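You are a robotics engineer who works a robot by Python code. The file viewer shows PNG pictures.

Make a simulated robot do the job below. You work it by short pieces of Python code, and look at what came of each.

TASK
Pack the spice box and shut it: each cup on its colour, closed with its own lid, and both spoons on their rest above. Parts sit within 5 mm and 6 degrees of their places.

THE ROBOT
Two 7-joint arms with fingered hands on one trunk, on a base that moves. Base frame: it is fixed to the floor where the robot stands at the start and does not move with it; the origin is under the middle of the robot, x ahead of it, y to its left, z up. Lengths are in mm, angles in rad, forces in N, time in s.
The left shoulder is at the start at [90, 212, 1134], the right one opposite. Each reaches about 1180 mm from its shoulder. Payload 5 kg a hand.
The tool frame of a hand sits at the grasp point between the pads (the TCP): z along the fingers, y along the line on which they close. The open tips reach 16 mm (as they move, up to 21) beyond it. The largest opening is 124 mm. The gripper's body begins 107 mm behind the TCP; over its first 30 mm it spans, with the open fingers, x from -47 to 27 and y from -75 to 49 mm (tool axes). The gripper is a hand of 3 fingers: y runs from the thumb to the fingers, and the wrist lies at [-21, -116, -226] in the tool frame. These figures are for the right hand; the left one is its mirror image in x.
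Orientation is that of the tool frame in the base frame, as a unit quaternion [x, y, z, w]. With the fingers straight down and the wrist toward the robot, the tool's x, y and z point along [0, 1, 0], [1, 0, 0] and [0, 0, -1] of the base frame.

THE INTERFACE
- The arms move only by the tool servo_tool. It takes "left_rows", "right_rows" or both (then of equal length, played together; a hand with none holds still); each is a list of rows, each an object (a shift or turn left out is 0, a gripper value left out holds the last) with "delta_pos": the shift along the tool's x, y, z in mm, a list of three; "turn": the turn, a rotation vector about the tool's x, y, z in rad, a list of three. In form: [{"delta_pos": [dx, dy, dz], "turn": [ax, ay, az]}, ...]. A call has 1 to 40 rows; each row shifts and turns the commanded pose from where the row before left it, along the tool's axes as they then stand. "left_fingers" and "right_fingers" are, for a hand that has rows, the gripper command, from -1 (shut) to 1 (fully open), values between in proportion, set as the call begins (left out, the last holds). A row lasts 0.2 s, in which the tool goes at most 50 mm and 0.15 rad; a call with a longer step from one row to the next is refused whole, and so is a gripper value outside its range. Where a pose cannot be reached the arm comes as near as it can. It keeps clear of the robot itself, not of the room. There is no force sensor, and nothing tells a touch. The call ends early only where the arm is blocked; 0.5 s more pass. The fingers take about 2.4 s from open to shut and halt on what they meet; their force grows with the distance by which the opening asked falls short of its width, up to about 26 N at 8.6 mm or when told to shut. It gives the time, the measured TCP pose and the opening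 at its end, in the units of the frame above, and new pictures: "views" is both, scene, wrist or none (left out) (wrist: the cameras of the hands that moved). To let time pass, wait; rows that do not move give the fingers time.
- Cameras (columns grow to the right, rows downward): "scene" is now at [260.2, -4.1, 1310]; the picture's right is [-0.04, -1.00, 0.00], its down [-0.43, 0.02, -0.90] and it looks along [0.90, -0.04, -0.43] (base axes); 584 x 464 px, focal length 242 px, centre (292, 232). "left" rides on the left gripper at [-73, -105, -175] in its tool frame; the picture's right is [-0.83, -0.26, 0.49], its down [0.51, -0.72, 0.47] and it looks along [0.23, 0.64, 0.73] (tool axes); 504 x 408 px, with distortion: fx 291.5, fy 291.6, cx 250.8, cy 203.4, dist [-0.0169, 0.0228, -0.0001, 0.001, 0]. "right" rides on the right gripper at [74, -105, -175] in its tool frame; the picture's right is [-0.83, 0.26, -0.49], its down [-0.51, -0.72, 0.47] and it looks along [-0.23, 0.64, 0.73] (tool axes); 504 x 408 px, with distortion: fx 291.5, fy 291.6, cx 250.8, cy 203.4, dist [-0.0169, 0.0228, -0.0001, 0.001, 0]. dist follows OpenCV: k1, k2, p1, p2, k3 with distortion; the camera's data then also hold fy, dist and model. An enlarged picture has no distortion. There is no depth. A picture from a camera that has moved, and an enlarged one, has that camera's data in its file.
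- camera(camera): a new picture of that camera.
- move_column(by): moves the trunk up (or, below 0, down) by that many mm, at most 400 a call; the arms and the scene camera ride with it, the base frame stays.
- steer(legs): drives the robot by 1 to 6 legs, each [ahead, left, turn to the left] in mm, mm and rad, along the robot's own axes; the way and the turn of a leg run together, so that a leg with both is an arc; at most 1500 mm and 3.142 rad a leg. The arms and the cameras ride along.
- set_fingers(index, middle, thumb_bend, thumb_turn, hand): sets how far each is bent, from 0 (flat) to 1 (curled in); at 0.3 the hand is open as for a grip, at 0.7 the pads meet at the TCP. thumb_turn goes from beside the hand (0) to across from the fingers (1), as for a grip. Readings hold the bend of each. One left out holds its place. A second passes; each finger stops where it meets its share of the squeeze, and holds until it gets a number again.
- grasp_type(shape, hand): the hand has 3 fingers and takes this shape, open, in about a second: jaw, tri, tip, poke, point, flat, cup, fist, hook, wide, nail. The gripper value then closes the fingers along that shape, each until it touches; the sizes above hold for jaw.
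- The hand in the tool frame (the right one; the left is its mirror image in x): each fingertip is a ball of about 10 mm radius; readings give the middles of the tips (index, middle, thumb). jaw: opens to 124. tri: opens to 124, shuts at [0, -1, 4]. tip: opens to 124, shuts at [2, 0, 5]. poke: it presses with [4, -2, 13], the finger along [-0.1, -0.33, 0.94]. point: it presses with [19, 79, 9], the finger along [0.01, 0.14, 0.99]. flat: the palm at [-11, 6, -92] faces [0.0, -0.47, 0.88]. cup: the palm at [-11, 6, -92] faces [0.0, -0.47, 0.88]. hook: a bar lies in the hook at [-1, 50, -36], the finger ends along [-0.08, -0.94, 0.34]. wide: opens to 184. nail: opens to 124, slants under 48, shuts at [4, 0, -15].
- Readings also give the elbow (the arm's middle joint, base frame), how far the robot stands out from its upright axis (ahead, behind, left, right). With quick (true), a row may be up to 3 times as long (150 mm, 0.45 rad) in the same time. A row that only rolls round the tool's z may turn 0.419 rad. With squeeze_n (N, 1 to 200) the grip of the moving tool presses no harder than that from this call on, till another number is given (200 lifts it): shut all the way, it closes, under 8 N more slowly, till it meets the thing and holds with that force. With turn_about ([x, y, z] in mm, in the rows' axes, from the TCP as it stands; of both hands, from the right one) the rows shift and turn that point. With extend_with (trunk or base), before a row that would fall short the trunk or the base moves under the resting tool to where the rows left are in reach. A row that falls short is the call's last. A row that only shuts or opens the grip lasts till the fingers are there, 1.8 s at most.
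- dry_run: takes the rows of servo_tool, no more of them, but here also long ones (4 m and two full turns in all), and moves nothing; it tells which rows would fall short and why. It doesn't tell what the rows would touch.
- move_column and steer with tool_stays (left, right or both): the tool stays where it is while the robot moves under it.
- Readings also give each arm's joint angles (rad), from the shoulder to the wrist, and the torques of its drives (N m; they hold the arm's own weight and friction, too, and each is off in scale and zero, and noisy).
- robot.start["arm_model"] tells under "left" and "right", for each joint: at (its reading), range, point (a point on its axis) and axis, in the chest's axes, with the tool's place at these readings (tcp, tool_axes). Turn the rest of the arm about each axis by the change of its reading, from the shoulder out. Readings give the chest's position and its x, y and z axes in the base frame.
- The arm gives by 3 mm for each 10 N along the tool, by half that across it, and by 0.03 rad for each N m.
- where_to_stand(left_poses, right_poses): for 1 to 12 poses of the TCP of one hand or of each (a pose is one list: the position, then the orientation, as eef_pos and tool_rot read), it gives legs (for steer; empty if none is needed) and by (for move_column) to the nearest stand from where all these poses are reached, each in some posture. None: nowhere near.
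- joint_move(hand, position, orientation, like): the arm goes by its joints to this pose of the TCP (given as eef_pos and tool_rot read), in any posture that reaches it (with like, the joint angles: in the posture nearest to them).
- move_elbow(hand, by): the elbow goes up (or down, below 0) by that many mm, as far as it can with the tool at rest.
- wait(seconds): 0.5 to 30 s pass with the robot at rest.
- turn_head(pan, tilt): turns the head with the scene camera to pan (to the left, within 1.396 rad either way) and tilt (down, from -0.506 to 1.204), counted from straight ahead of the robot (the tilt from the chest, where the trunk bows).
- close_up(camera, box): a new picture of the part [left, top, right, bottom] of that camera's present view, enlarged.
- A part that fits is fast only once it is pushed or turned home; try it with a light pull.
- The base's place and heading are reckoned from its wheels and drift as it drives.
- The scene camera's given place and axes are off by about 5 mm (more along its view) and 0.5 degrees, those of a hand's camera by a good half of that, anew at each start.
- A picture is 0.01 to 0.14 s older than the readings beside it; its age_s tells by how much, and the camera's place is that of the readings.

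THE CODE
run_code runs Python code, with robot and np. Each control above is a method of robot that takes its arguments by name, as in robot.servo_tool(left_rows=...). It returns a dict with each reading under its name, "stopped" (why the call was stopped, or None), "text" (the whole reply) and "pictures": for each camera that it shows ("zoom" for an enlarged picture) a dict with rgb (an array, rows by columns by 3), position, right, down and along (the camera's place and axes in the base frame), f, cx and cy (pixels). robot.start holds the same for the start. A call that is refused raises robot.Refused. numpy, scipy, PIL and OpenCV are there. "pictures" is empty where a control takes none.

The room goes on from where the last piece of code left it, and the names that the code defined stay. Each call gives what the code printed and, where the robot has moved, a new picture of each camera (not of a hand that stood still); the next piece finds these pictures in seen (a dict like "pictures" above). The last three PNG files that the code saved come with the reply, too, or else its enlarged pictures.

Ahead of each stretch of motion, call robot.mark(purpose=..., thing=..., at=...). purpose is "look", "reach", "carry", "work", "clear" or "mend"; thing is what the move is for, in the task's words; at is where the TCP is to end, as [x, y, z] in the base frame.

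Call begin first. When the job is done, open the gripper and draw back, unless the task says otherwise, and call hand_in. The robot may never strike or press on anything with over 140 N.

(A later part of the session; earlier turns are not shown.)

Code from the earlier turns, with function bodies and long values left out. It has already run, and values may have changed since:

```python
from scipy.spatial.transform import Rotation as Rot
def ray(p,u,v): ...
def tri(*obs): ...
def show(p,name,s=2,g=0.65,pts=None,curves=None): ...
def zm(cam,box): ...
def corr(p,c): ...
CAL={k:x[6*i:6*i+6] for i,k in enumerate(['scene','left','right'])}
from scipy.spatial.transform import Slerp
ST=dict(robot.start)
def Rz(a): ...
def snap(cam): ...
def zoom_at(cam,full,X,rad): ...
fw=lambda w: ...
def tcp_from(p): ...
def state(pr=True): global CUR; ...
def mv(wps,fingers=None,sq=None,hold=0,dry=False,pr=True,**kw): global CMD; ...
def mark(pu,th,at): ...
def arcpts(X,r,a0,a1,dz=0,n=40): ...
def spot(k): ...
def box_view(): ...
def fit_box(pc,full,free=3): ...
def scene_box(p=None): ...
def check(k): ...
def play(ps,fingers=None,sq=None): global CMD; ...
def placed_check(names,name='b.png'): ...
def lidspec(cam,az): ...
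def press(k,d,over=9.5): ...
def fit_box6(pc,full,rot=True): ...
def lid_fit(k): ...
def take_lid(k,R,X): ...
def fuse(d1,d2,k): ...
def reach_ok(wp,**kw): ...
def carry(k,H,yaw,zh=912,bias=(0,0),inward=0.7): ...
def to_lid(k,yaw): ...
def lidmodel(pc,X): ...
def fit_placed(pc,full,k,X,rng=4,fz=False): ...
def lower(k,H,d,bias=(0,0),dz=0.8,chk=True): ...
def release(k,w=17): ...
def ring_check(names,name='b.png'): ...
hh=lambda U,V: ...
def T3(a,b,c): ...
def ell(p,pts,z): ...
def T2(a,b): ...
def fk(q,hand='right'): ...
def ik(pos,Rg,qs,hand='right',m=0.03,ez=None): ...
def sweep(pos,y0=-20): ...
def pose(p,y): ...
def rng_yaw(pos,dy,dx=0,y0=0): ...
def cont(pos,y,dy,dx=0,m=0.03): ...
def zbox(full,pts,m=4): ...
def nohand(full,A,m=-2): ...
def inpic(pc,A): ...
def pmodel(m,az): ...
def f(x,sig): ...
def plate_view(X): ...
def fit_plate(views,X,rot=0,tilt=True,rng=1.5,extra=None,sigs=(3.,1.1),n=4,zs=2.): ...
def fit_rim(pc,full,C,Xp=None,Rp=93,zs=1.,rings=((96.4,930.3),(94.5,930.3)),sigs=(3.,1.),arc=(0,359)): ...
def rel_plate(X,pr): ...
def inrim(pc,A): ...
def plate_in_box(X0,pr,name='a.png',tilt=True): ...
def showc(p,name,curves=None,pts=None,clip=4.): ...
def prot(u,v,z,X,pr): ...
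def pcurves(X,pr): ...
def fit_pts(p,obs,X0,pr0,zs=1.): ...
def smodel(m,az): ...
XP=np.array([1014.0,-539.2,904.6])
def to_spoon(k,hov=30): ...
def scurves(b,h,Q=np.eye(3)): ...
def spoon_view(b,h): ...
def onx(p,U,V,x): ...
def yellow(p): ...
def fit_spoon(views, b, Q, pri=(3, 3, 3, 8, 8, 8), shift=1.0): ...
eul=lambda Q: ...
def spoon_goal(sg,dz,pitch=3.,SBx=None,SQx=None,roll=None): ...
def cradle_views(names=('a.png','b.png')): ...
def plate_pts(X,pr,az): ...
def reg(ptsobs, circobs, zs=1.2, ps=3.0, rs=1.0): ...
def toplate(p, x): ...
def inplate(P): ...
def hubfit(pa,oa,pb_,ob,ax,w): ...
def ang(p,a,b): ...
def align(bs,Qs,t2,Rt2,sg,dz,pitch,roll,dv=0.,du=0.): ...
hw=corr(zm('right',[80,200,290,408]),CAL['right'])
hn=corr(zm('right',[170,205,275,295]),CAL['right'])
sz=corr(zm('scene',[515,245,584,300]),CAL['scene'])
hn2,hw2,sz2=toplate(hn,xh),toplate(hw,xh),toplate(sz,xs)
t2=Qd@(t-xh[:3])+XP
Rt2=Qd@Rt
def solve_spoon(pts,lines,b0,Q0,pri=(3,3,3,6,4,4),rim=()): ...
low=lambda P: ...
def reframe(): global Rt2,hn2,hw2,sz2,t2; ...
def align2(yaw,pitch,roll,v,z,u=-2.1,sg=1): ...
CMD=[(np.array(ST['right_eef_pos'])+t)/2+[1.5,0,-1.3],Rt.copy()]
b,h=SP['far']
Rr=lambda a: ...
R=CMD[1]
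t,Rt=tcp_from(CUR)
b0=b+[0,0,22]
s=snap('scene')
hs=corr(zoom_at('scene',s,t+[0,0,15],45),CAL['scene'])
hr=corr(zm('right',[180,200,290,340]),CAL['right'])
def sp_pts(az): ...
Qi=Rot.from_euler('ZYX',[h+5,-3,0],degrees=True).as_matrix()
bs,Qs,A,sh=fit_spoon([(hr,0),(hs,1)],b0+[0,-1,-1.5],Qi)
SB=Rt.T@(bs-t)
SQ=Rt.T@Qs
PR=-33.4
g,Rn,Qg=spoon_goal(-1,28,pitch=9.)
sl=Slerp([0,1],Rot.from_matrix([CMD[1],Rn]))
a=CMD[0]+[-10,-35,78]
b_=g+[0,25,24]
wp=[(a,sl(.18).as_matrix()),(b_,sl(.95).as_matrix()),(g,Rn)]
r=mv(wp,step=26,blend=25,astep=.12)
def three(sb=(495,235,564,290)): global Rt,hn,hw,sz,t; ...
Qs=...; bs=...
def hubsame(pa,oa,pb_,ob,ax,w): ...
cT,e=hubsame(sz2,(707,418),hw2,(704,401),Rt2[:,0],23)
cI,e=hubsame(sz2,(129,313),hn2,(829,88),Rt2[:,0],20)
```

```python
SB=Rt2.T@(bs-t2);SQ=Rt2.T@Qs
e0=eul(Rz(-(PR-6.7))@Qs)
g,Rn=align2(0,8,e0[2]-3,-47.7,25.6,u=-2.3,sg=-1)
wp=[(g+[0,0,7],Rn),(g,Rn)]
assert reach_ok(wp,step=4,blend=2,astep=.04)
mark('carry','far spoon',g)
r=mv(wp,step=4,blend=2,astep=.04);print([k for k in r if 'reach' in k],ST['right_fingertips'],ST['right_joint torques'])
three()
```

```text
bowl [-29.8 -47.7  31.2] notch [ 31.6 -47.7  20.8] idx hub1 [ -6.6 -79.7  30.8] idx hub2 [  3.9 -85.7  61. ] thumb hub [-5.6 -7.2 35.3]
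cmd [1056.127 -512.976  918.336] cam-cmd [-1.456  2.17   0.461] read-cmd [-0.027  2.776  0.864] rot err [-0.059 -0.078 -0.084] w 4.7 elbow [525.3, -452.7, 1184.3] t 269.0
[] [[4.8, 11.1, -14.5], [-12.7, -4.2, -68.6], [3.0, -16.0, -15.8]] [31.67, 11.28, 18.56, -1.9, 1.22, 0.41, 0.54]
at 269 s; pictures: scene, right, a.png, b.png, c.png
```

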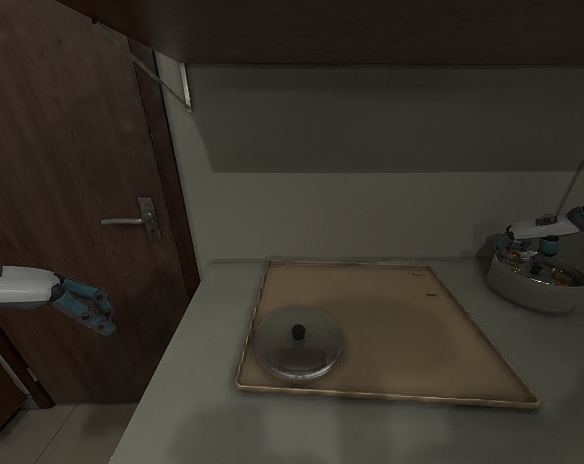

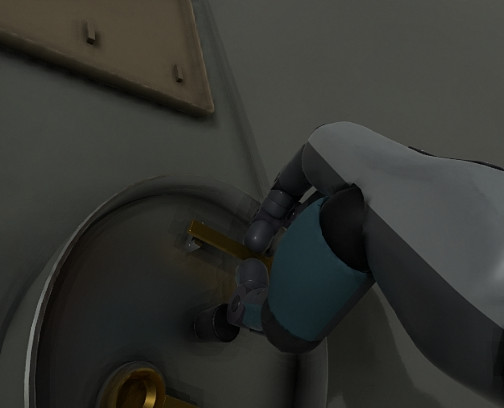

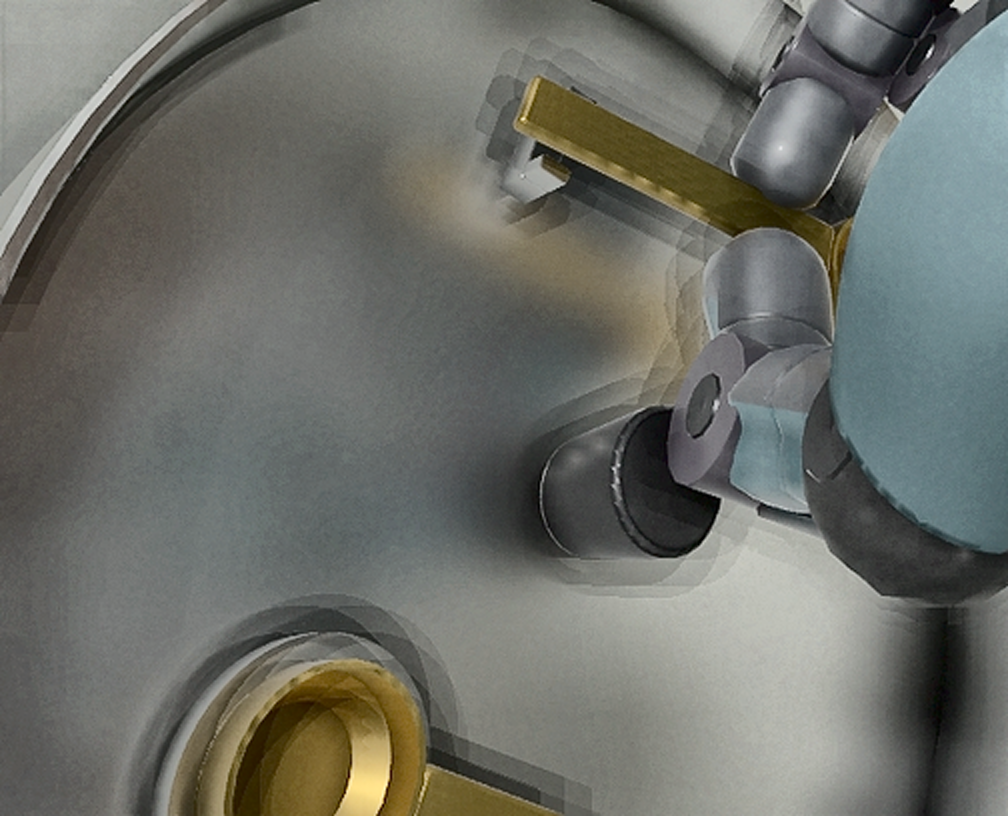

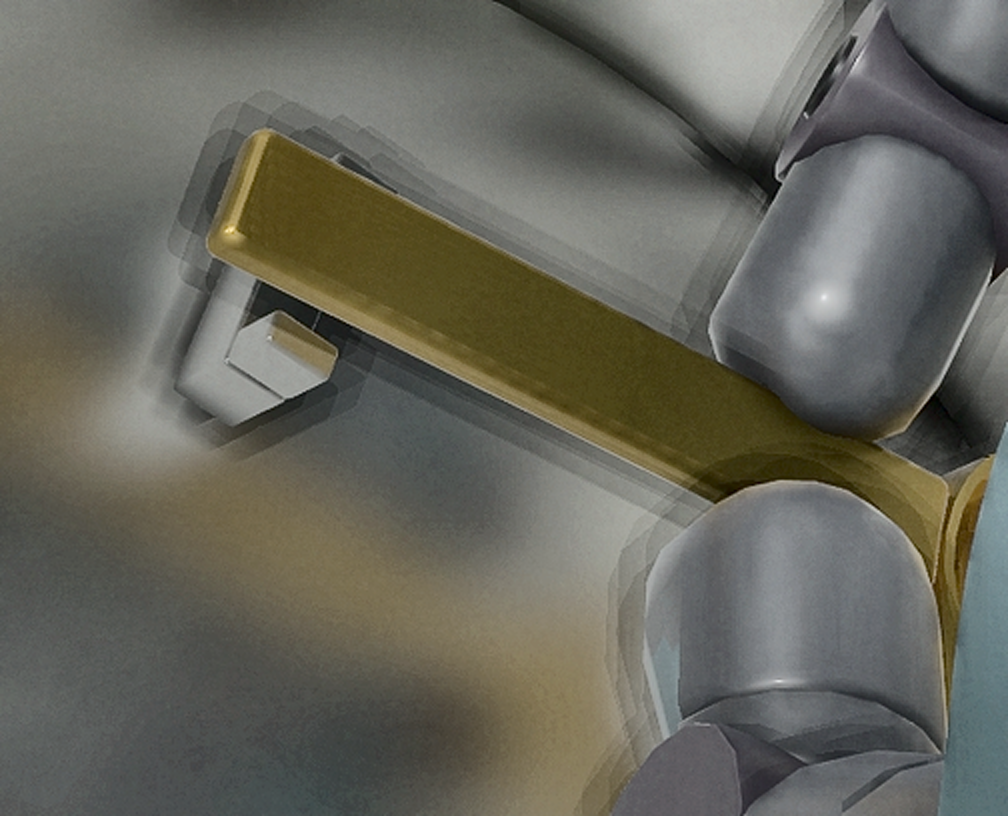

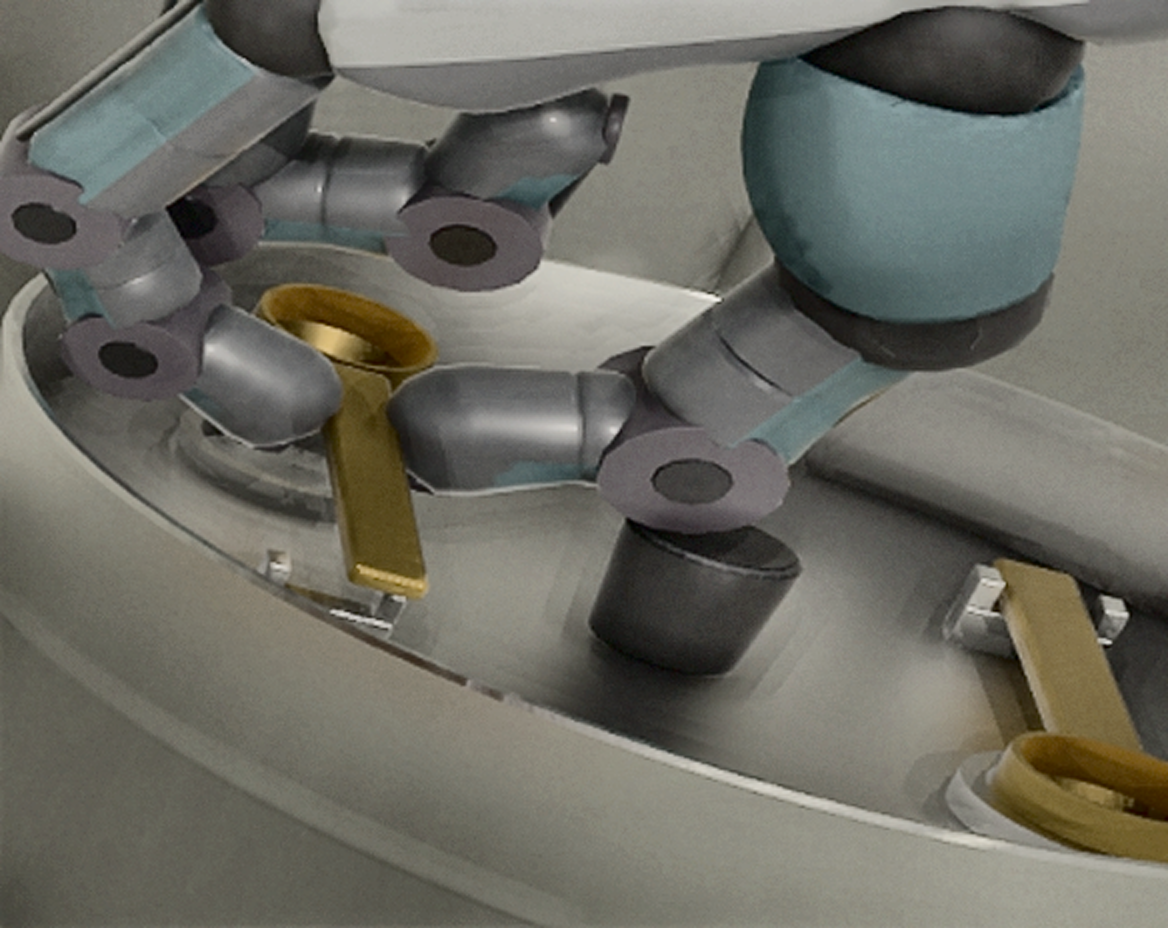

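```python
xh=reg([(hn,(-32.1,40.5,11),(303,340)),(hn,(-35.1,39.2,0),(175,385)),(hn,(-29.1,39.2,0),(233,424)),(hn,(-35.,56.7,10.8),(342,155))],
  [(hw,(0,0,21.),10.6,[(612,478),(630,538),(668,556),(705,540),(719,505),(630,422),(665,406)]),(hw,(-30.1,-48,5),16.5,[(325,633),(385,655),(425,725),(222,690),(170,772)])])
xs=reg([(sz,(0,0,21.2),(713,542)),(sz,(-32.1,55.5,11),(278,556)),(sz,(-32.1,40.5,11),(392,587)),(sz,(32.1,-40.5,11),(987,573)),(sz,(32.1,-55.5,11),(1109,604))],
  [(sz,(30.1,48,5),16.5,[(181,415),(197,452),(257,480),(317,493)])])
reframe()
bs,Qs=solve_spoon([(sz2,(0,0,0),(347,331)),(sz2,(75.3,0,-2),(390,581)),(hn2,(75.3,-4.7,-1.),(264,128)),(hn2,(75.3,4.7,-3),(209,248)),(hn2,(12.8,-4.7,-1.),(946,487))],
  [(hn2,(-4.9,-1),(712,355)),(hn2,(5,-3.2),(715,503))],t2+Rt2@SB,Rt2@SQ,pri=(3,3,3,10,4,6),rim=[(sz2,q) for q in((258,304),(437,357),(310,285),(390,308),(400,373),(300,336))])
print(Rt2.T@(bs-t2),SB,eul(SQ.T@Rt2.T@Qs))
cT,e=hubsame(sz2,(691,481),hw2,(704,406),Rt2[:,0],23);print('thumb hub',inplate(cT),Rt2.T@(cT-t2),e)
cI,e=hubsame(sz2,(128,359),hn2,(818,93),Rt2[:,0],20);print('index hub1',inplate(cI),Rt2.T@(cI-t2),e)
o_,d_=ray(sz2,*hh(44,223));xa=Rt2[:,0];P2=o_+d_*((t2+xa*18-o_)@xa)/(d_@xa)-xa*10;print('hub2',inplate(P2),Rt2.T@(P2-t2))
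showc(sz2,'a.png',pcurves(XP,PR)+[sp_pts(5)[0]@Qs.T+bs],clip=2.);showc(hn2,'b.png',pcurves(XP,PR)+[sp_pts(50)[0]@Qs.T+bs],clip=2.)
s=snap('scene');show(zm('scene',[475,225,535,273]),'c.png',g=.5)
```

```text
plate [1012.821 -540.132  906.525  -33.404] [-0.4  0.5  0.1 -0.1  0.5  0.1 -0.6  0.1  0.2  0.4  0.   0.1 -0.2  0.1 -0.1 -0.  -0.1  0.  -0.4 -0.2]
plate [1014.562 -537.656  904.493  -32.446] [ 0.1 -1.2 -0.4  1.6 -0.2  1.3 -0.5  0.7 -0.3  0.4 -0.7  1.   1.   0. ]
res [ 0.1 -0.7  0.3  0.2  0.2 -0.3  0.1 -0.2  0.1 -0.   0.2  0.3  0.4  0.2  0.2  0.3  0.1  0.9]
bowl [29.713 47.791 30.537] pinch [ 2.266 46.377 24.67 ] notch [-31.606  44.356  20.4  ] eul [-176.586    7.173   -5.337]
[-20.476   0.095 -13.868] [-20.853   0.062 -13.622] [ 3.534 -0.942 -7.264]
thumb hub [ 5.627  6.301 34.988] [ -0.433 -42.125 -25.575] [0.17, 0.17]
index hub1 [ 5.963 78.252 30.602] [  4.242  29.442 -18.315] [1.13, 1.13]
hub2 [-3.16  98.085 57.022] [  8.     50.213 -45.316]
at 269 s; pictures: a.png, b.png, c.png
```

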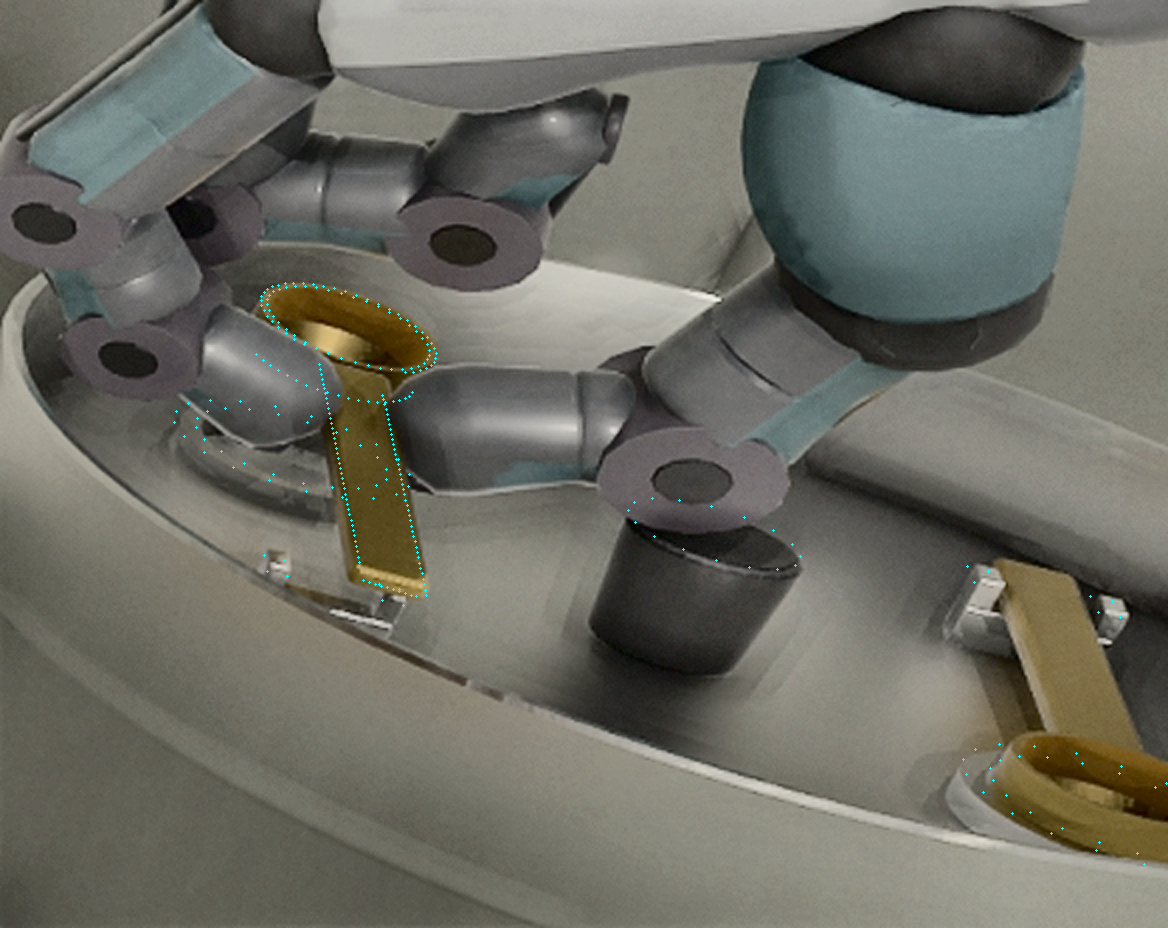

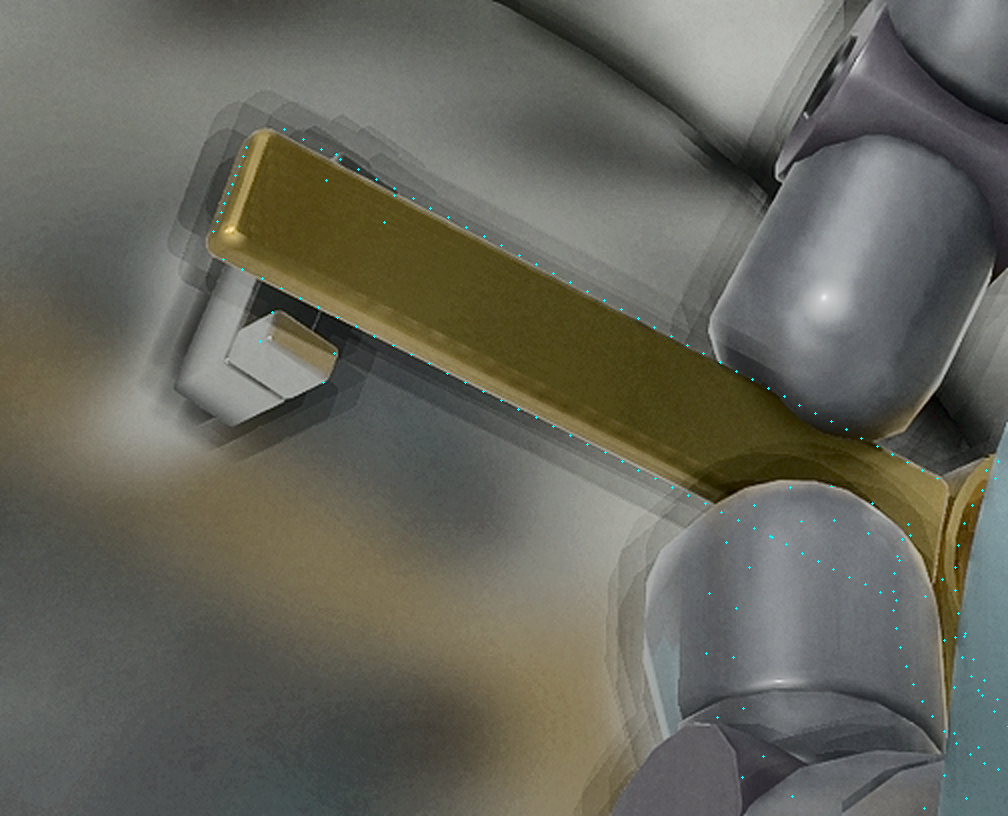

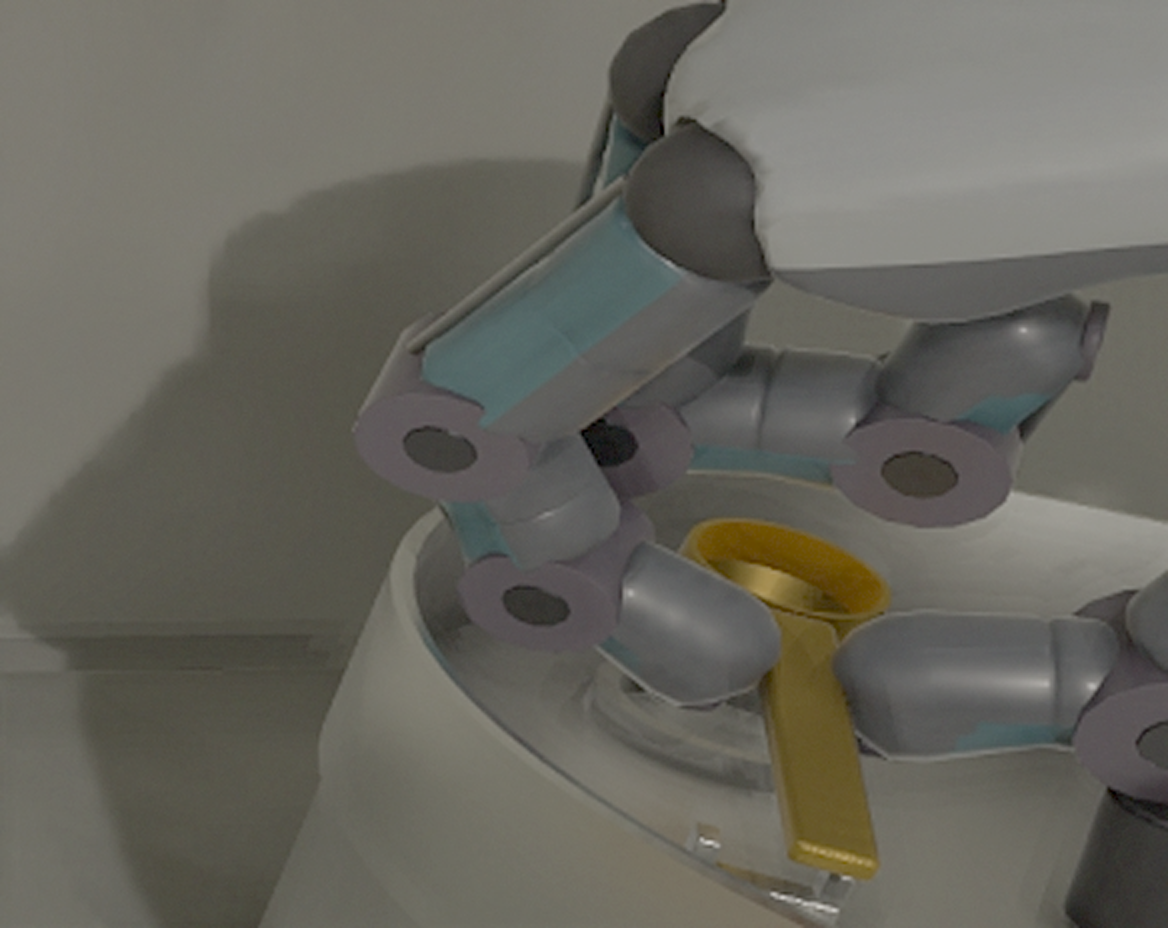

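```python
SB=Rt2.T@(bs-t2);SQ=Rt2.T@Qs
e0=eul(Rz(-(PR-6.7))@Qs)
g,Rn=align2(-1.0,8.5,e0[2],-46.9,27.0,u=-2.3,sg=-1)
ps=[(CMD[0]+(g-CMD[0])*f,Slerp([0,1],Rot.from_matrix([CMD[1],Rn]))(a).as_matrix()) for f,a in((.7,.3),(1,.75),(1,1))]
r=play(ps);print([k for k in r if 'reach' in k],ST['right_fingertips'],ST['right_joint torques'])
three()
```

```text
bowl [-29.7 -46.3  32.8] notch [ 31.5 -47.5  21.9] idx hub1 [ -8.4 -78.5  32.4] idx hub2 [  1.2 -86.6  61.7] thumb hub [-2.4 -6.8 36.6]
cmd [1056.436 -513.577  920.234] cam-cmd [-2.728  2.546  1.564] read-cmd [-1.336  1.977  0.966] rot err [-0.027 -0.258  0.129] w 5.4 elbow [509.3, -457.5, 1184.4] t 270.1
[] [[6.1, 12.4, -14.5], [-12.7, -4.2, -68.6], [1.6, -14.0, -16.3]] [29.73, 13.27, 19.15, -2.65, 1.09, 0.63, 0.66]
at 270 s; pictures: scene, right, a.png, b.png, c.png
```

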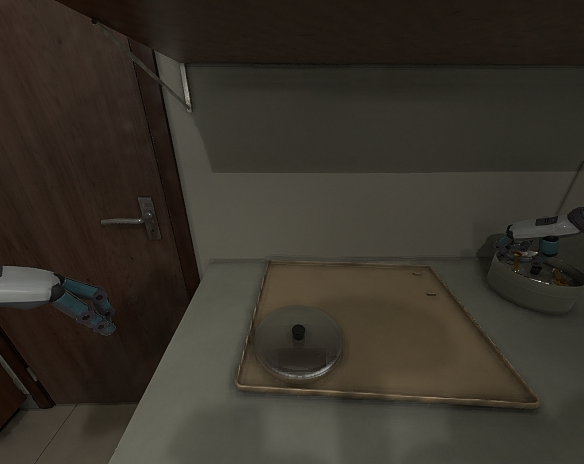

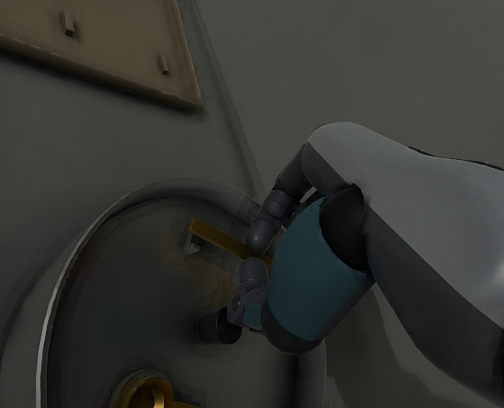

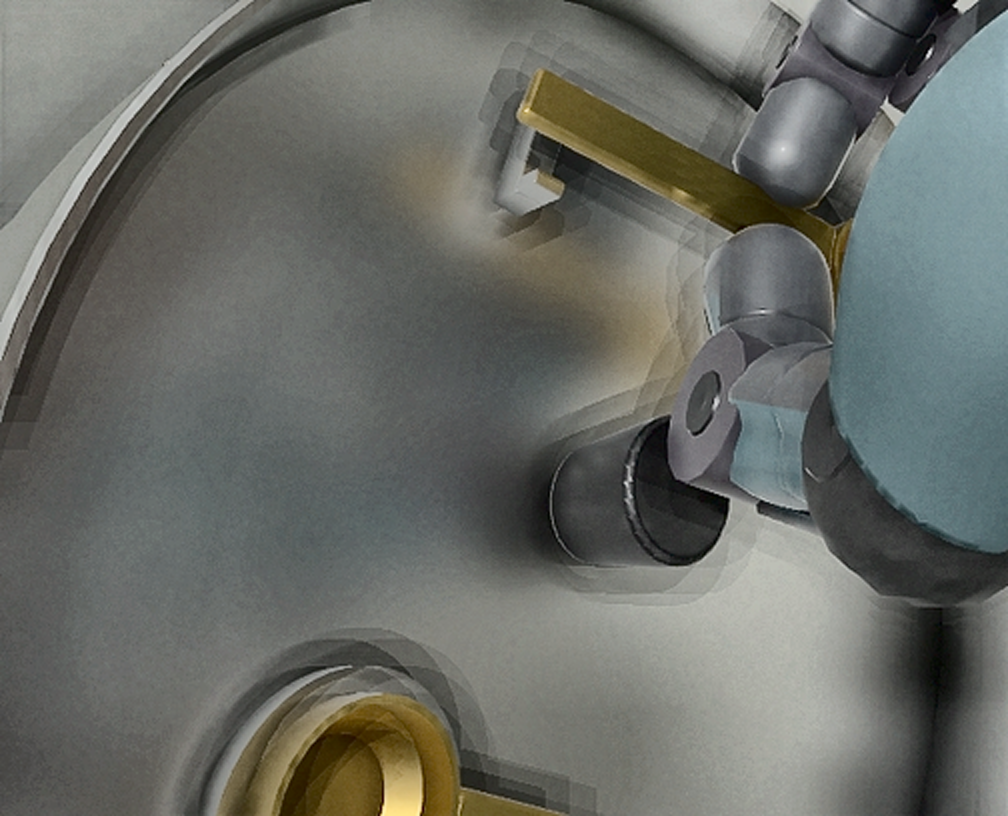

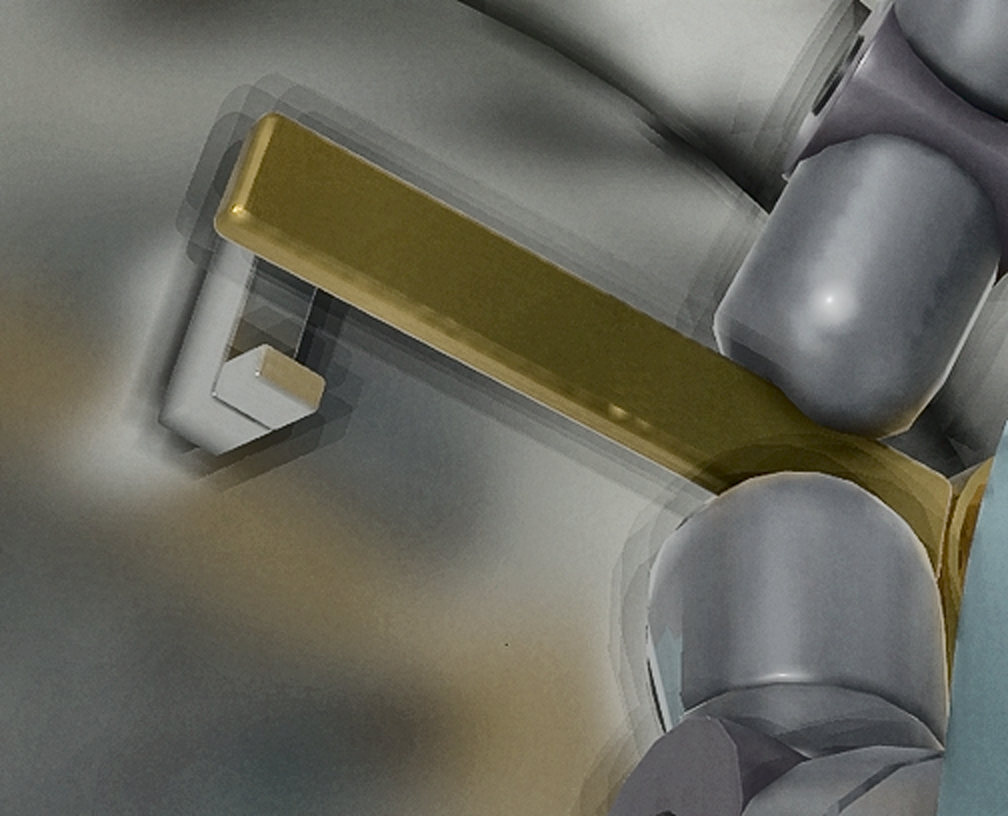

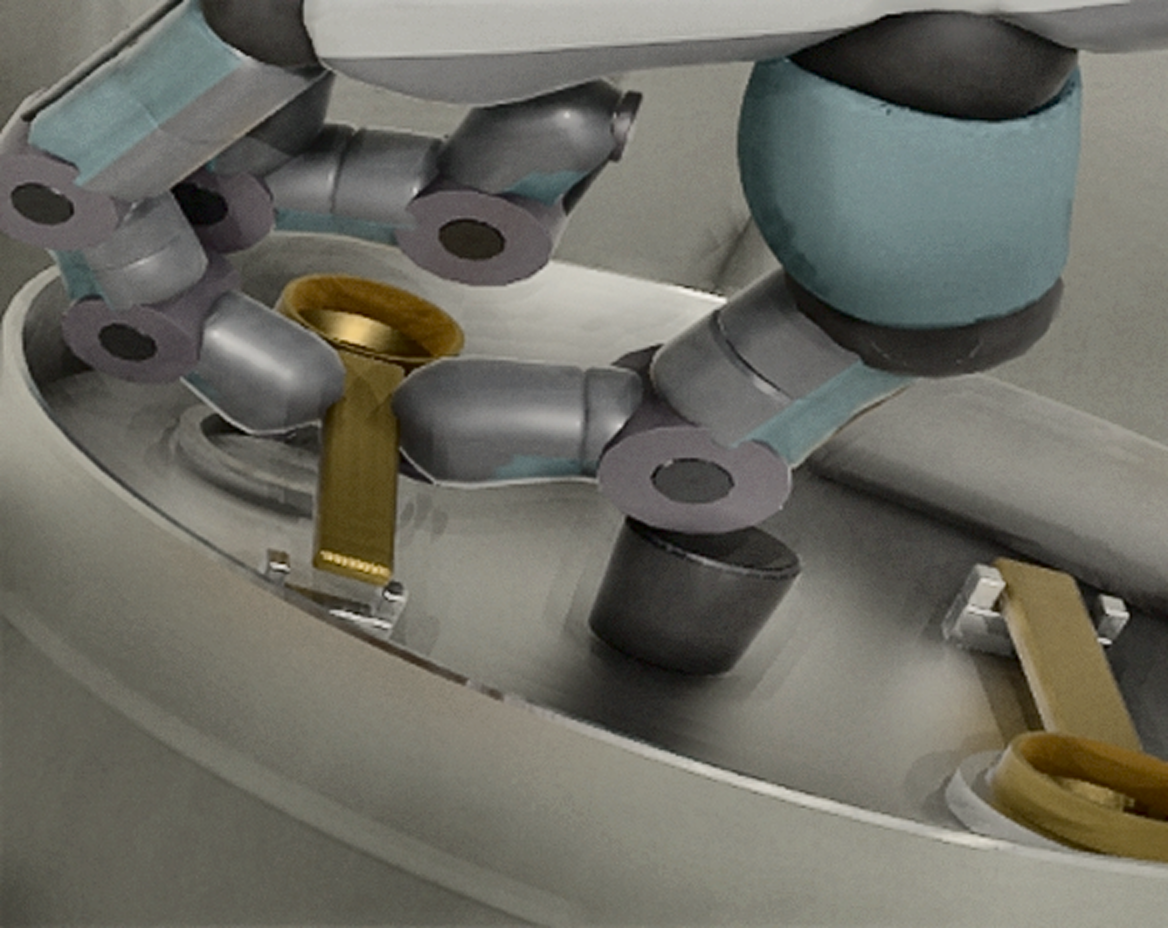

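```python
xh=reg([(hn,(-32.1,40.5,11),(291,376)),(hn,(-35.1,39.2,0),(160,418)),(hn,(-29.1,39.2,0),(219,455))],
  [(hw,(0,0,21.),10.6,[(623,488),(640,546),(678,565),(714,548),(728,512),(641,432),(668,416)]),(hw,(-30.1,-48,5),16.5,[(365,666),(425,690),(459,760),(262,722),(212,803)])])
xs=reg([(sz,(0,0,21.2),(713,541)),(sz,(-32.1,55.5,11),(278,555)),(sz,(-32.1,40.5,11),(392,586)),(sz,(32.1,-40.5,11),(987,572)),(sz,(32.1,-55.5,11),(1109,603))],
  [(sz,(30.1,48,5),16.5,[(181,414),(197,451),(257,479),(317,492)])])
reframe()
bs,Qs=solve_spoon([(sz2,(0,0,0),(371,320)),(sz2,(75.3,0,-2),(352,567)),(hn2,(75.3,-4.7,-1.),(273,113)),(hn2,(75.3,4.7,-3),(217,228)),(hn2,(12.8,-4.7,-1.),(951,486))],
  [(hn2,(-4.9,-1),(718,349)),(hn2,(5,-3.2),(715,494))],t2+Rt2@SB,Rt2@SQ,pri=(3,3,3,10,4,6),rim=[(sz2,q) for q in((278,299),(464,342),(335,276),(415,295),(420,361),(322,334))])
print(Rt2.T@(bs-t2),SB,eul(SQ.T@Rt2.T@Qs))
cT,e=hubsame(sz2,(692,480),hw2,(704,402),Rt2[:,0],23);print('thumb hub',inplate(cT),Rt2.T@(cT-t2),e)
cI,e=hubsame(sz2,(128,342),hn2,(828,91),Rt2[:,0],20);print('index hub1',inplate(cI),Rt2.T@(cI-t2),e)
showc(sz2,'a.png',pcurves(XP,PR)+[sp_pts(5)[0]@Qs.T+bs],clip=2.);showc(hn2,'b.png',pcurves(XP,PR)+[sp_pts(50)[0]@Qs.T+bs],clip=2.)
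```

```text
plate [1012.736 -539.459  906.688  -33.45 ] [-0.5  0.4 -0.   0.1  0.4  0.   0.3  0.5  0.1  0.3  0.1  0.1 -0.  -0.   0.1  0.3 -0.3  0.1]
plate [1014.67  -537.872  904.59   -32.46 ] [ 0.1 -1.2 -0.4  1.6 -0.2  1.3 -0.5  0.7 -0.3  0.4 -0.7  1.   1.   0. ]
res [-0.1 -0.6  0.2  0.1  0.1 -0.3  0.2 -0.2 -0.4  0.1  0.4  0.3  0.3  0.3  0.4  0.1  0.   0.5]
bowl [29.427 45.595 33.336] pinch [ 2.15  46.767 26.679] notch [-31.619  48.151  21.443] eul [177.654   8.806  -1.295]
[-20.775   0.409 -13.312] [-20.476   0.095 -13.868] [-1.538  0.344  4.425]
thumb hub [ 1.993  6.339 36.925] [ -0.37  -41.468 -25.   ] [0.3, 0.3]
index hub1 [ 8.391 78.204 33.04 ] [  3.558  30.313 -17.734] [0.78, 0.78]
at 270 s; pictures: a.png, b.png
```

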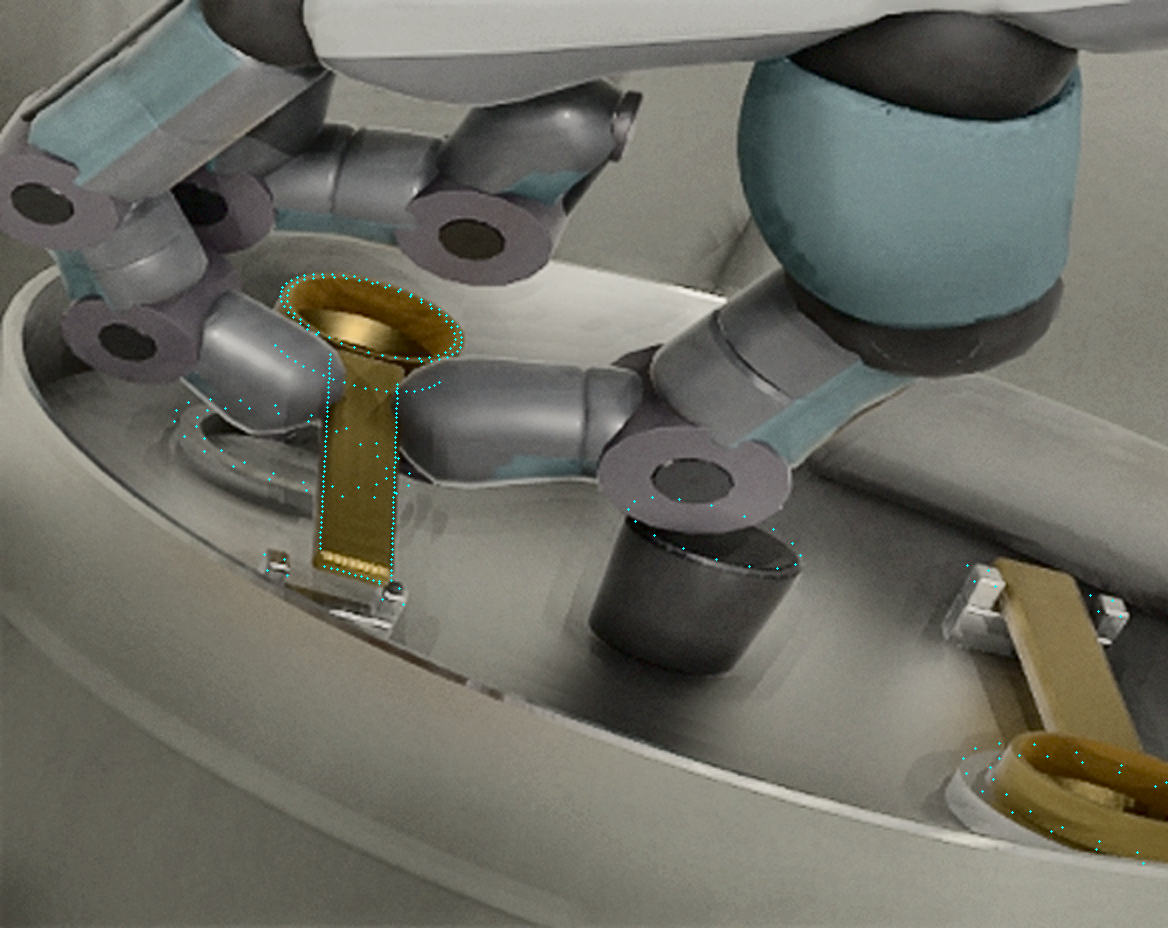

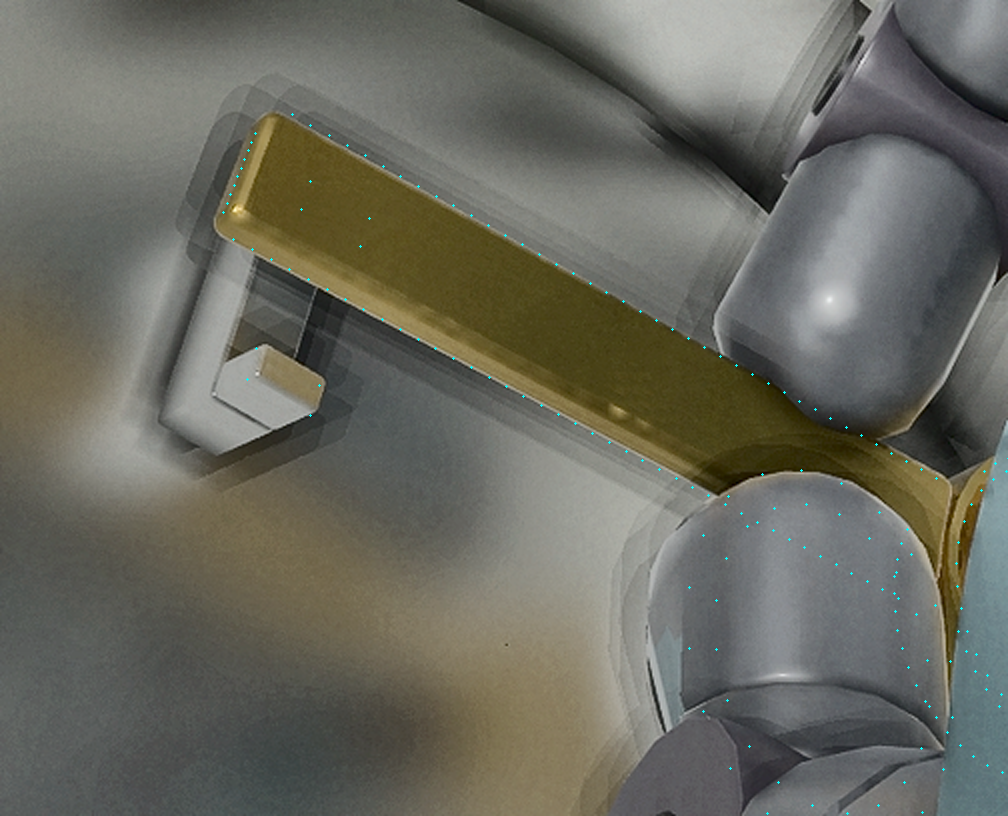

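```python
e0=eul(Rz(-(PR-6.7))@Qs);p0=inplate(bs+Qs@[28,0,-1.7])
g,Rn=align2(-1.2,e0[1],e0[2],-p0[1]-.1,p0[2],u=-p0[0],sg=-1)
play([(g,Rn)]);print(ST['right_fingertips'])
hn0=hn;hn=corr(zm('right',[165,205,275,295]),CAL['right']);showc(hn,'b.png',clip=2.)
s=snap('scene');sz=corr(zm('scene',[495,235,564,290]),CAL['scene']);showc(sz,'c.png',clip=2.)
def brass_tip(p,box):
    m=yellow(p)[box[1]//2:box[3]//2,box[0]//2:box[2]//2]>.42;yy,xx=np.nonzero(m);k=(yy>yy.max()-12)&(yy<yy.max()-5);return xx[k].mean()*2+box[0],yy.max()*2+box[1]
print(brass_tip(sz,(280,500,440,592)),brass_tip(sz2,(280,500,440,592)))
```

```text
bowl [-29.4 -46.2  33.3] notch [ 31.7 -47.6  22.1] idx hub1 [ -7.8 -78.4  33. ] idx hub2 [  3.  -85.5  62.7] thumb hub [-2.8 -6.4 36.9]
cmd [1056.619 -513.315  920.234] cam-cmd [-2.093  0.42   0.995] read-cmd [-0.519  2.815 -0.434] rot err [-0.037 -0.308 -0.118] w 5.4 elbow [511.7, -457.7, 1182.7] t 270.5
[[6.1, 12.4, -14.5], [-12.7, -4.2, -68.6], [1.6, -14.0, -16.3]]
(np.float64(352.6787330316742), np.int64(582)) (np.float64(361.40880503144655), np.int64(590))
at 271 s; pictures: scene, b.png, c.png
```

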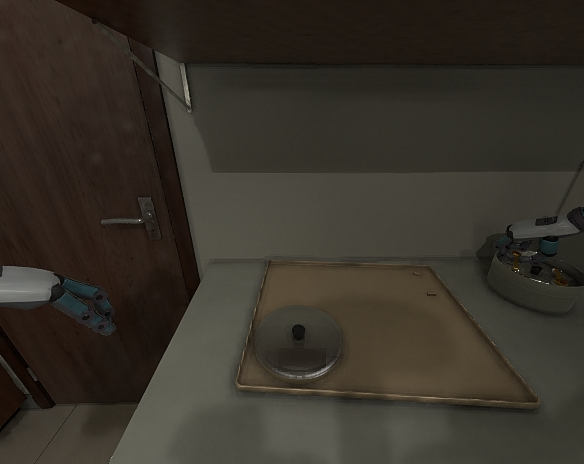

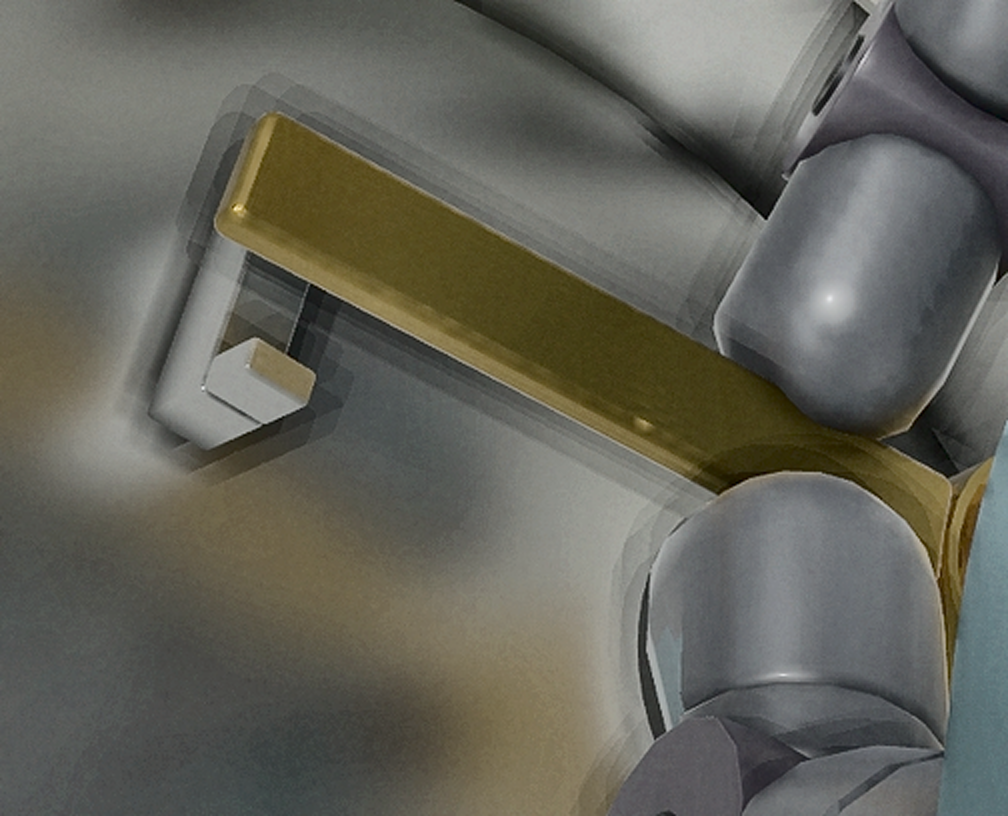

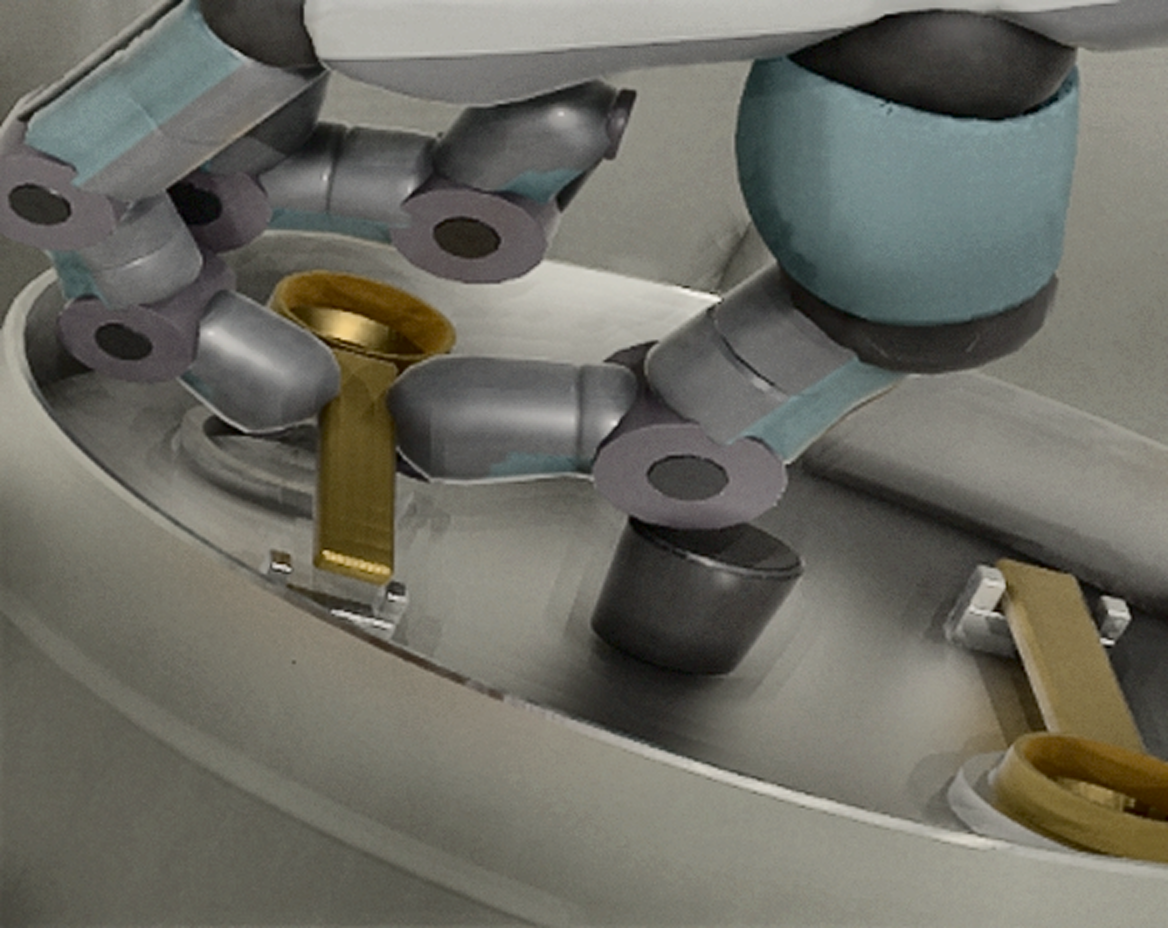

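```python
vin=-Rz(PR-6.7)@np.array([0,1.,0])
g0=CMD[0].copy();R=CMD[1]
play([(g0+vin*.6,R)])
g0=CMD[0].copy()
mark('clear','far spoon',g0+[0,0,30])
ps=[(g0+[0,0,z]+vin*v,R) for z,v in((1.5,0.2),(7,1),(17,2),(28,2))]
r=play(ps,fingers=fw(12));print([k for k in r if 'reach' in k],ST['right_fingertips'])
three()
```

```text
cmd [1056.232 -513.774  920.234] cam-cmd [-1.568  0.986  1.421] read-cmd [-0.932  1.874  1.366] rot err [-0.01  -0.318 -0.   ] w 5.4 elbow [512.2, -456.8, 1184.8] t 270.9
cmd [1054.944 -515.304  948.234] cam-cmd [-3.098  2.199  1.183] read-cmd [-0.544  1.604  1.566] rot err [ 0.031 -0.304 -0.077] w 11.3 elbow [508.7, -459.3, 1194.7] t 272.2
[] [[5.1, 16.3, -14.2], [-13.3, -4.3, -59.0], [1.6, -16.5, -16.3]]
at 272 s; pictures: scene, right, a.png, b.png, c.png
```

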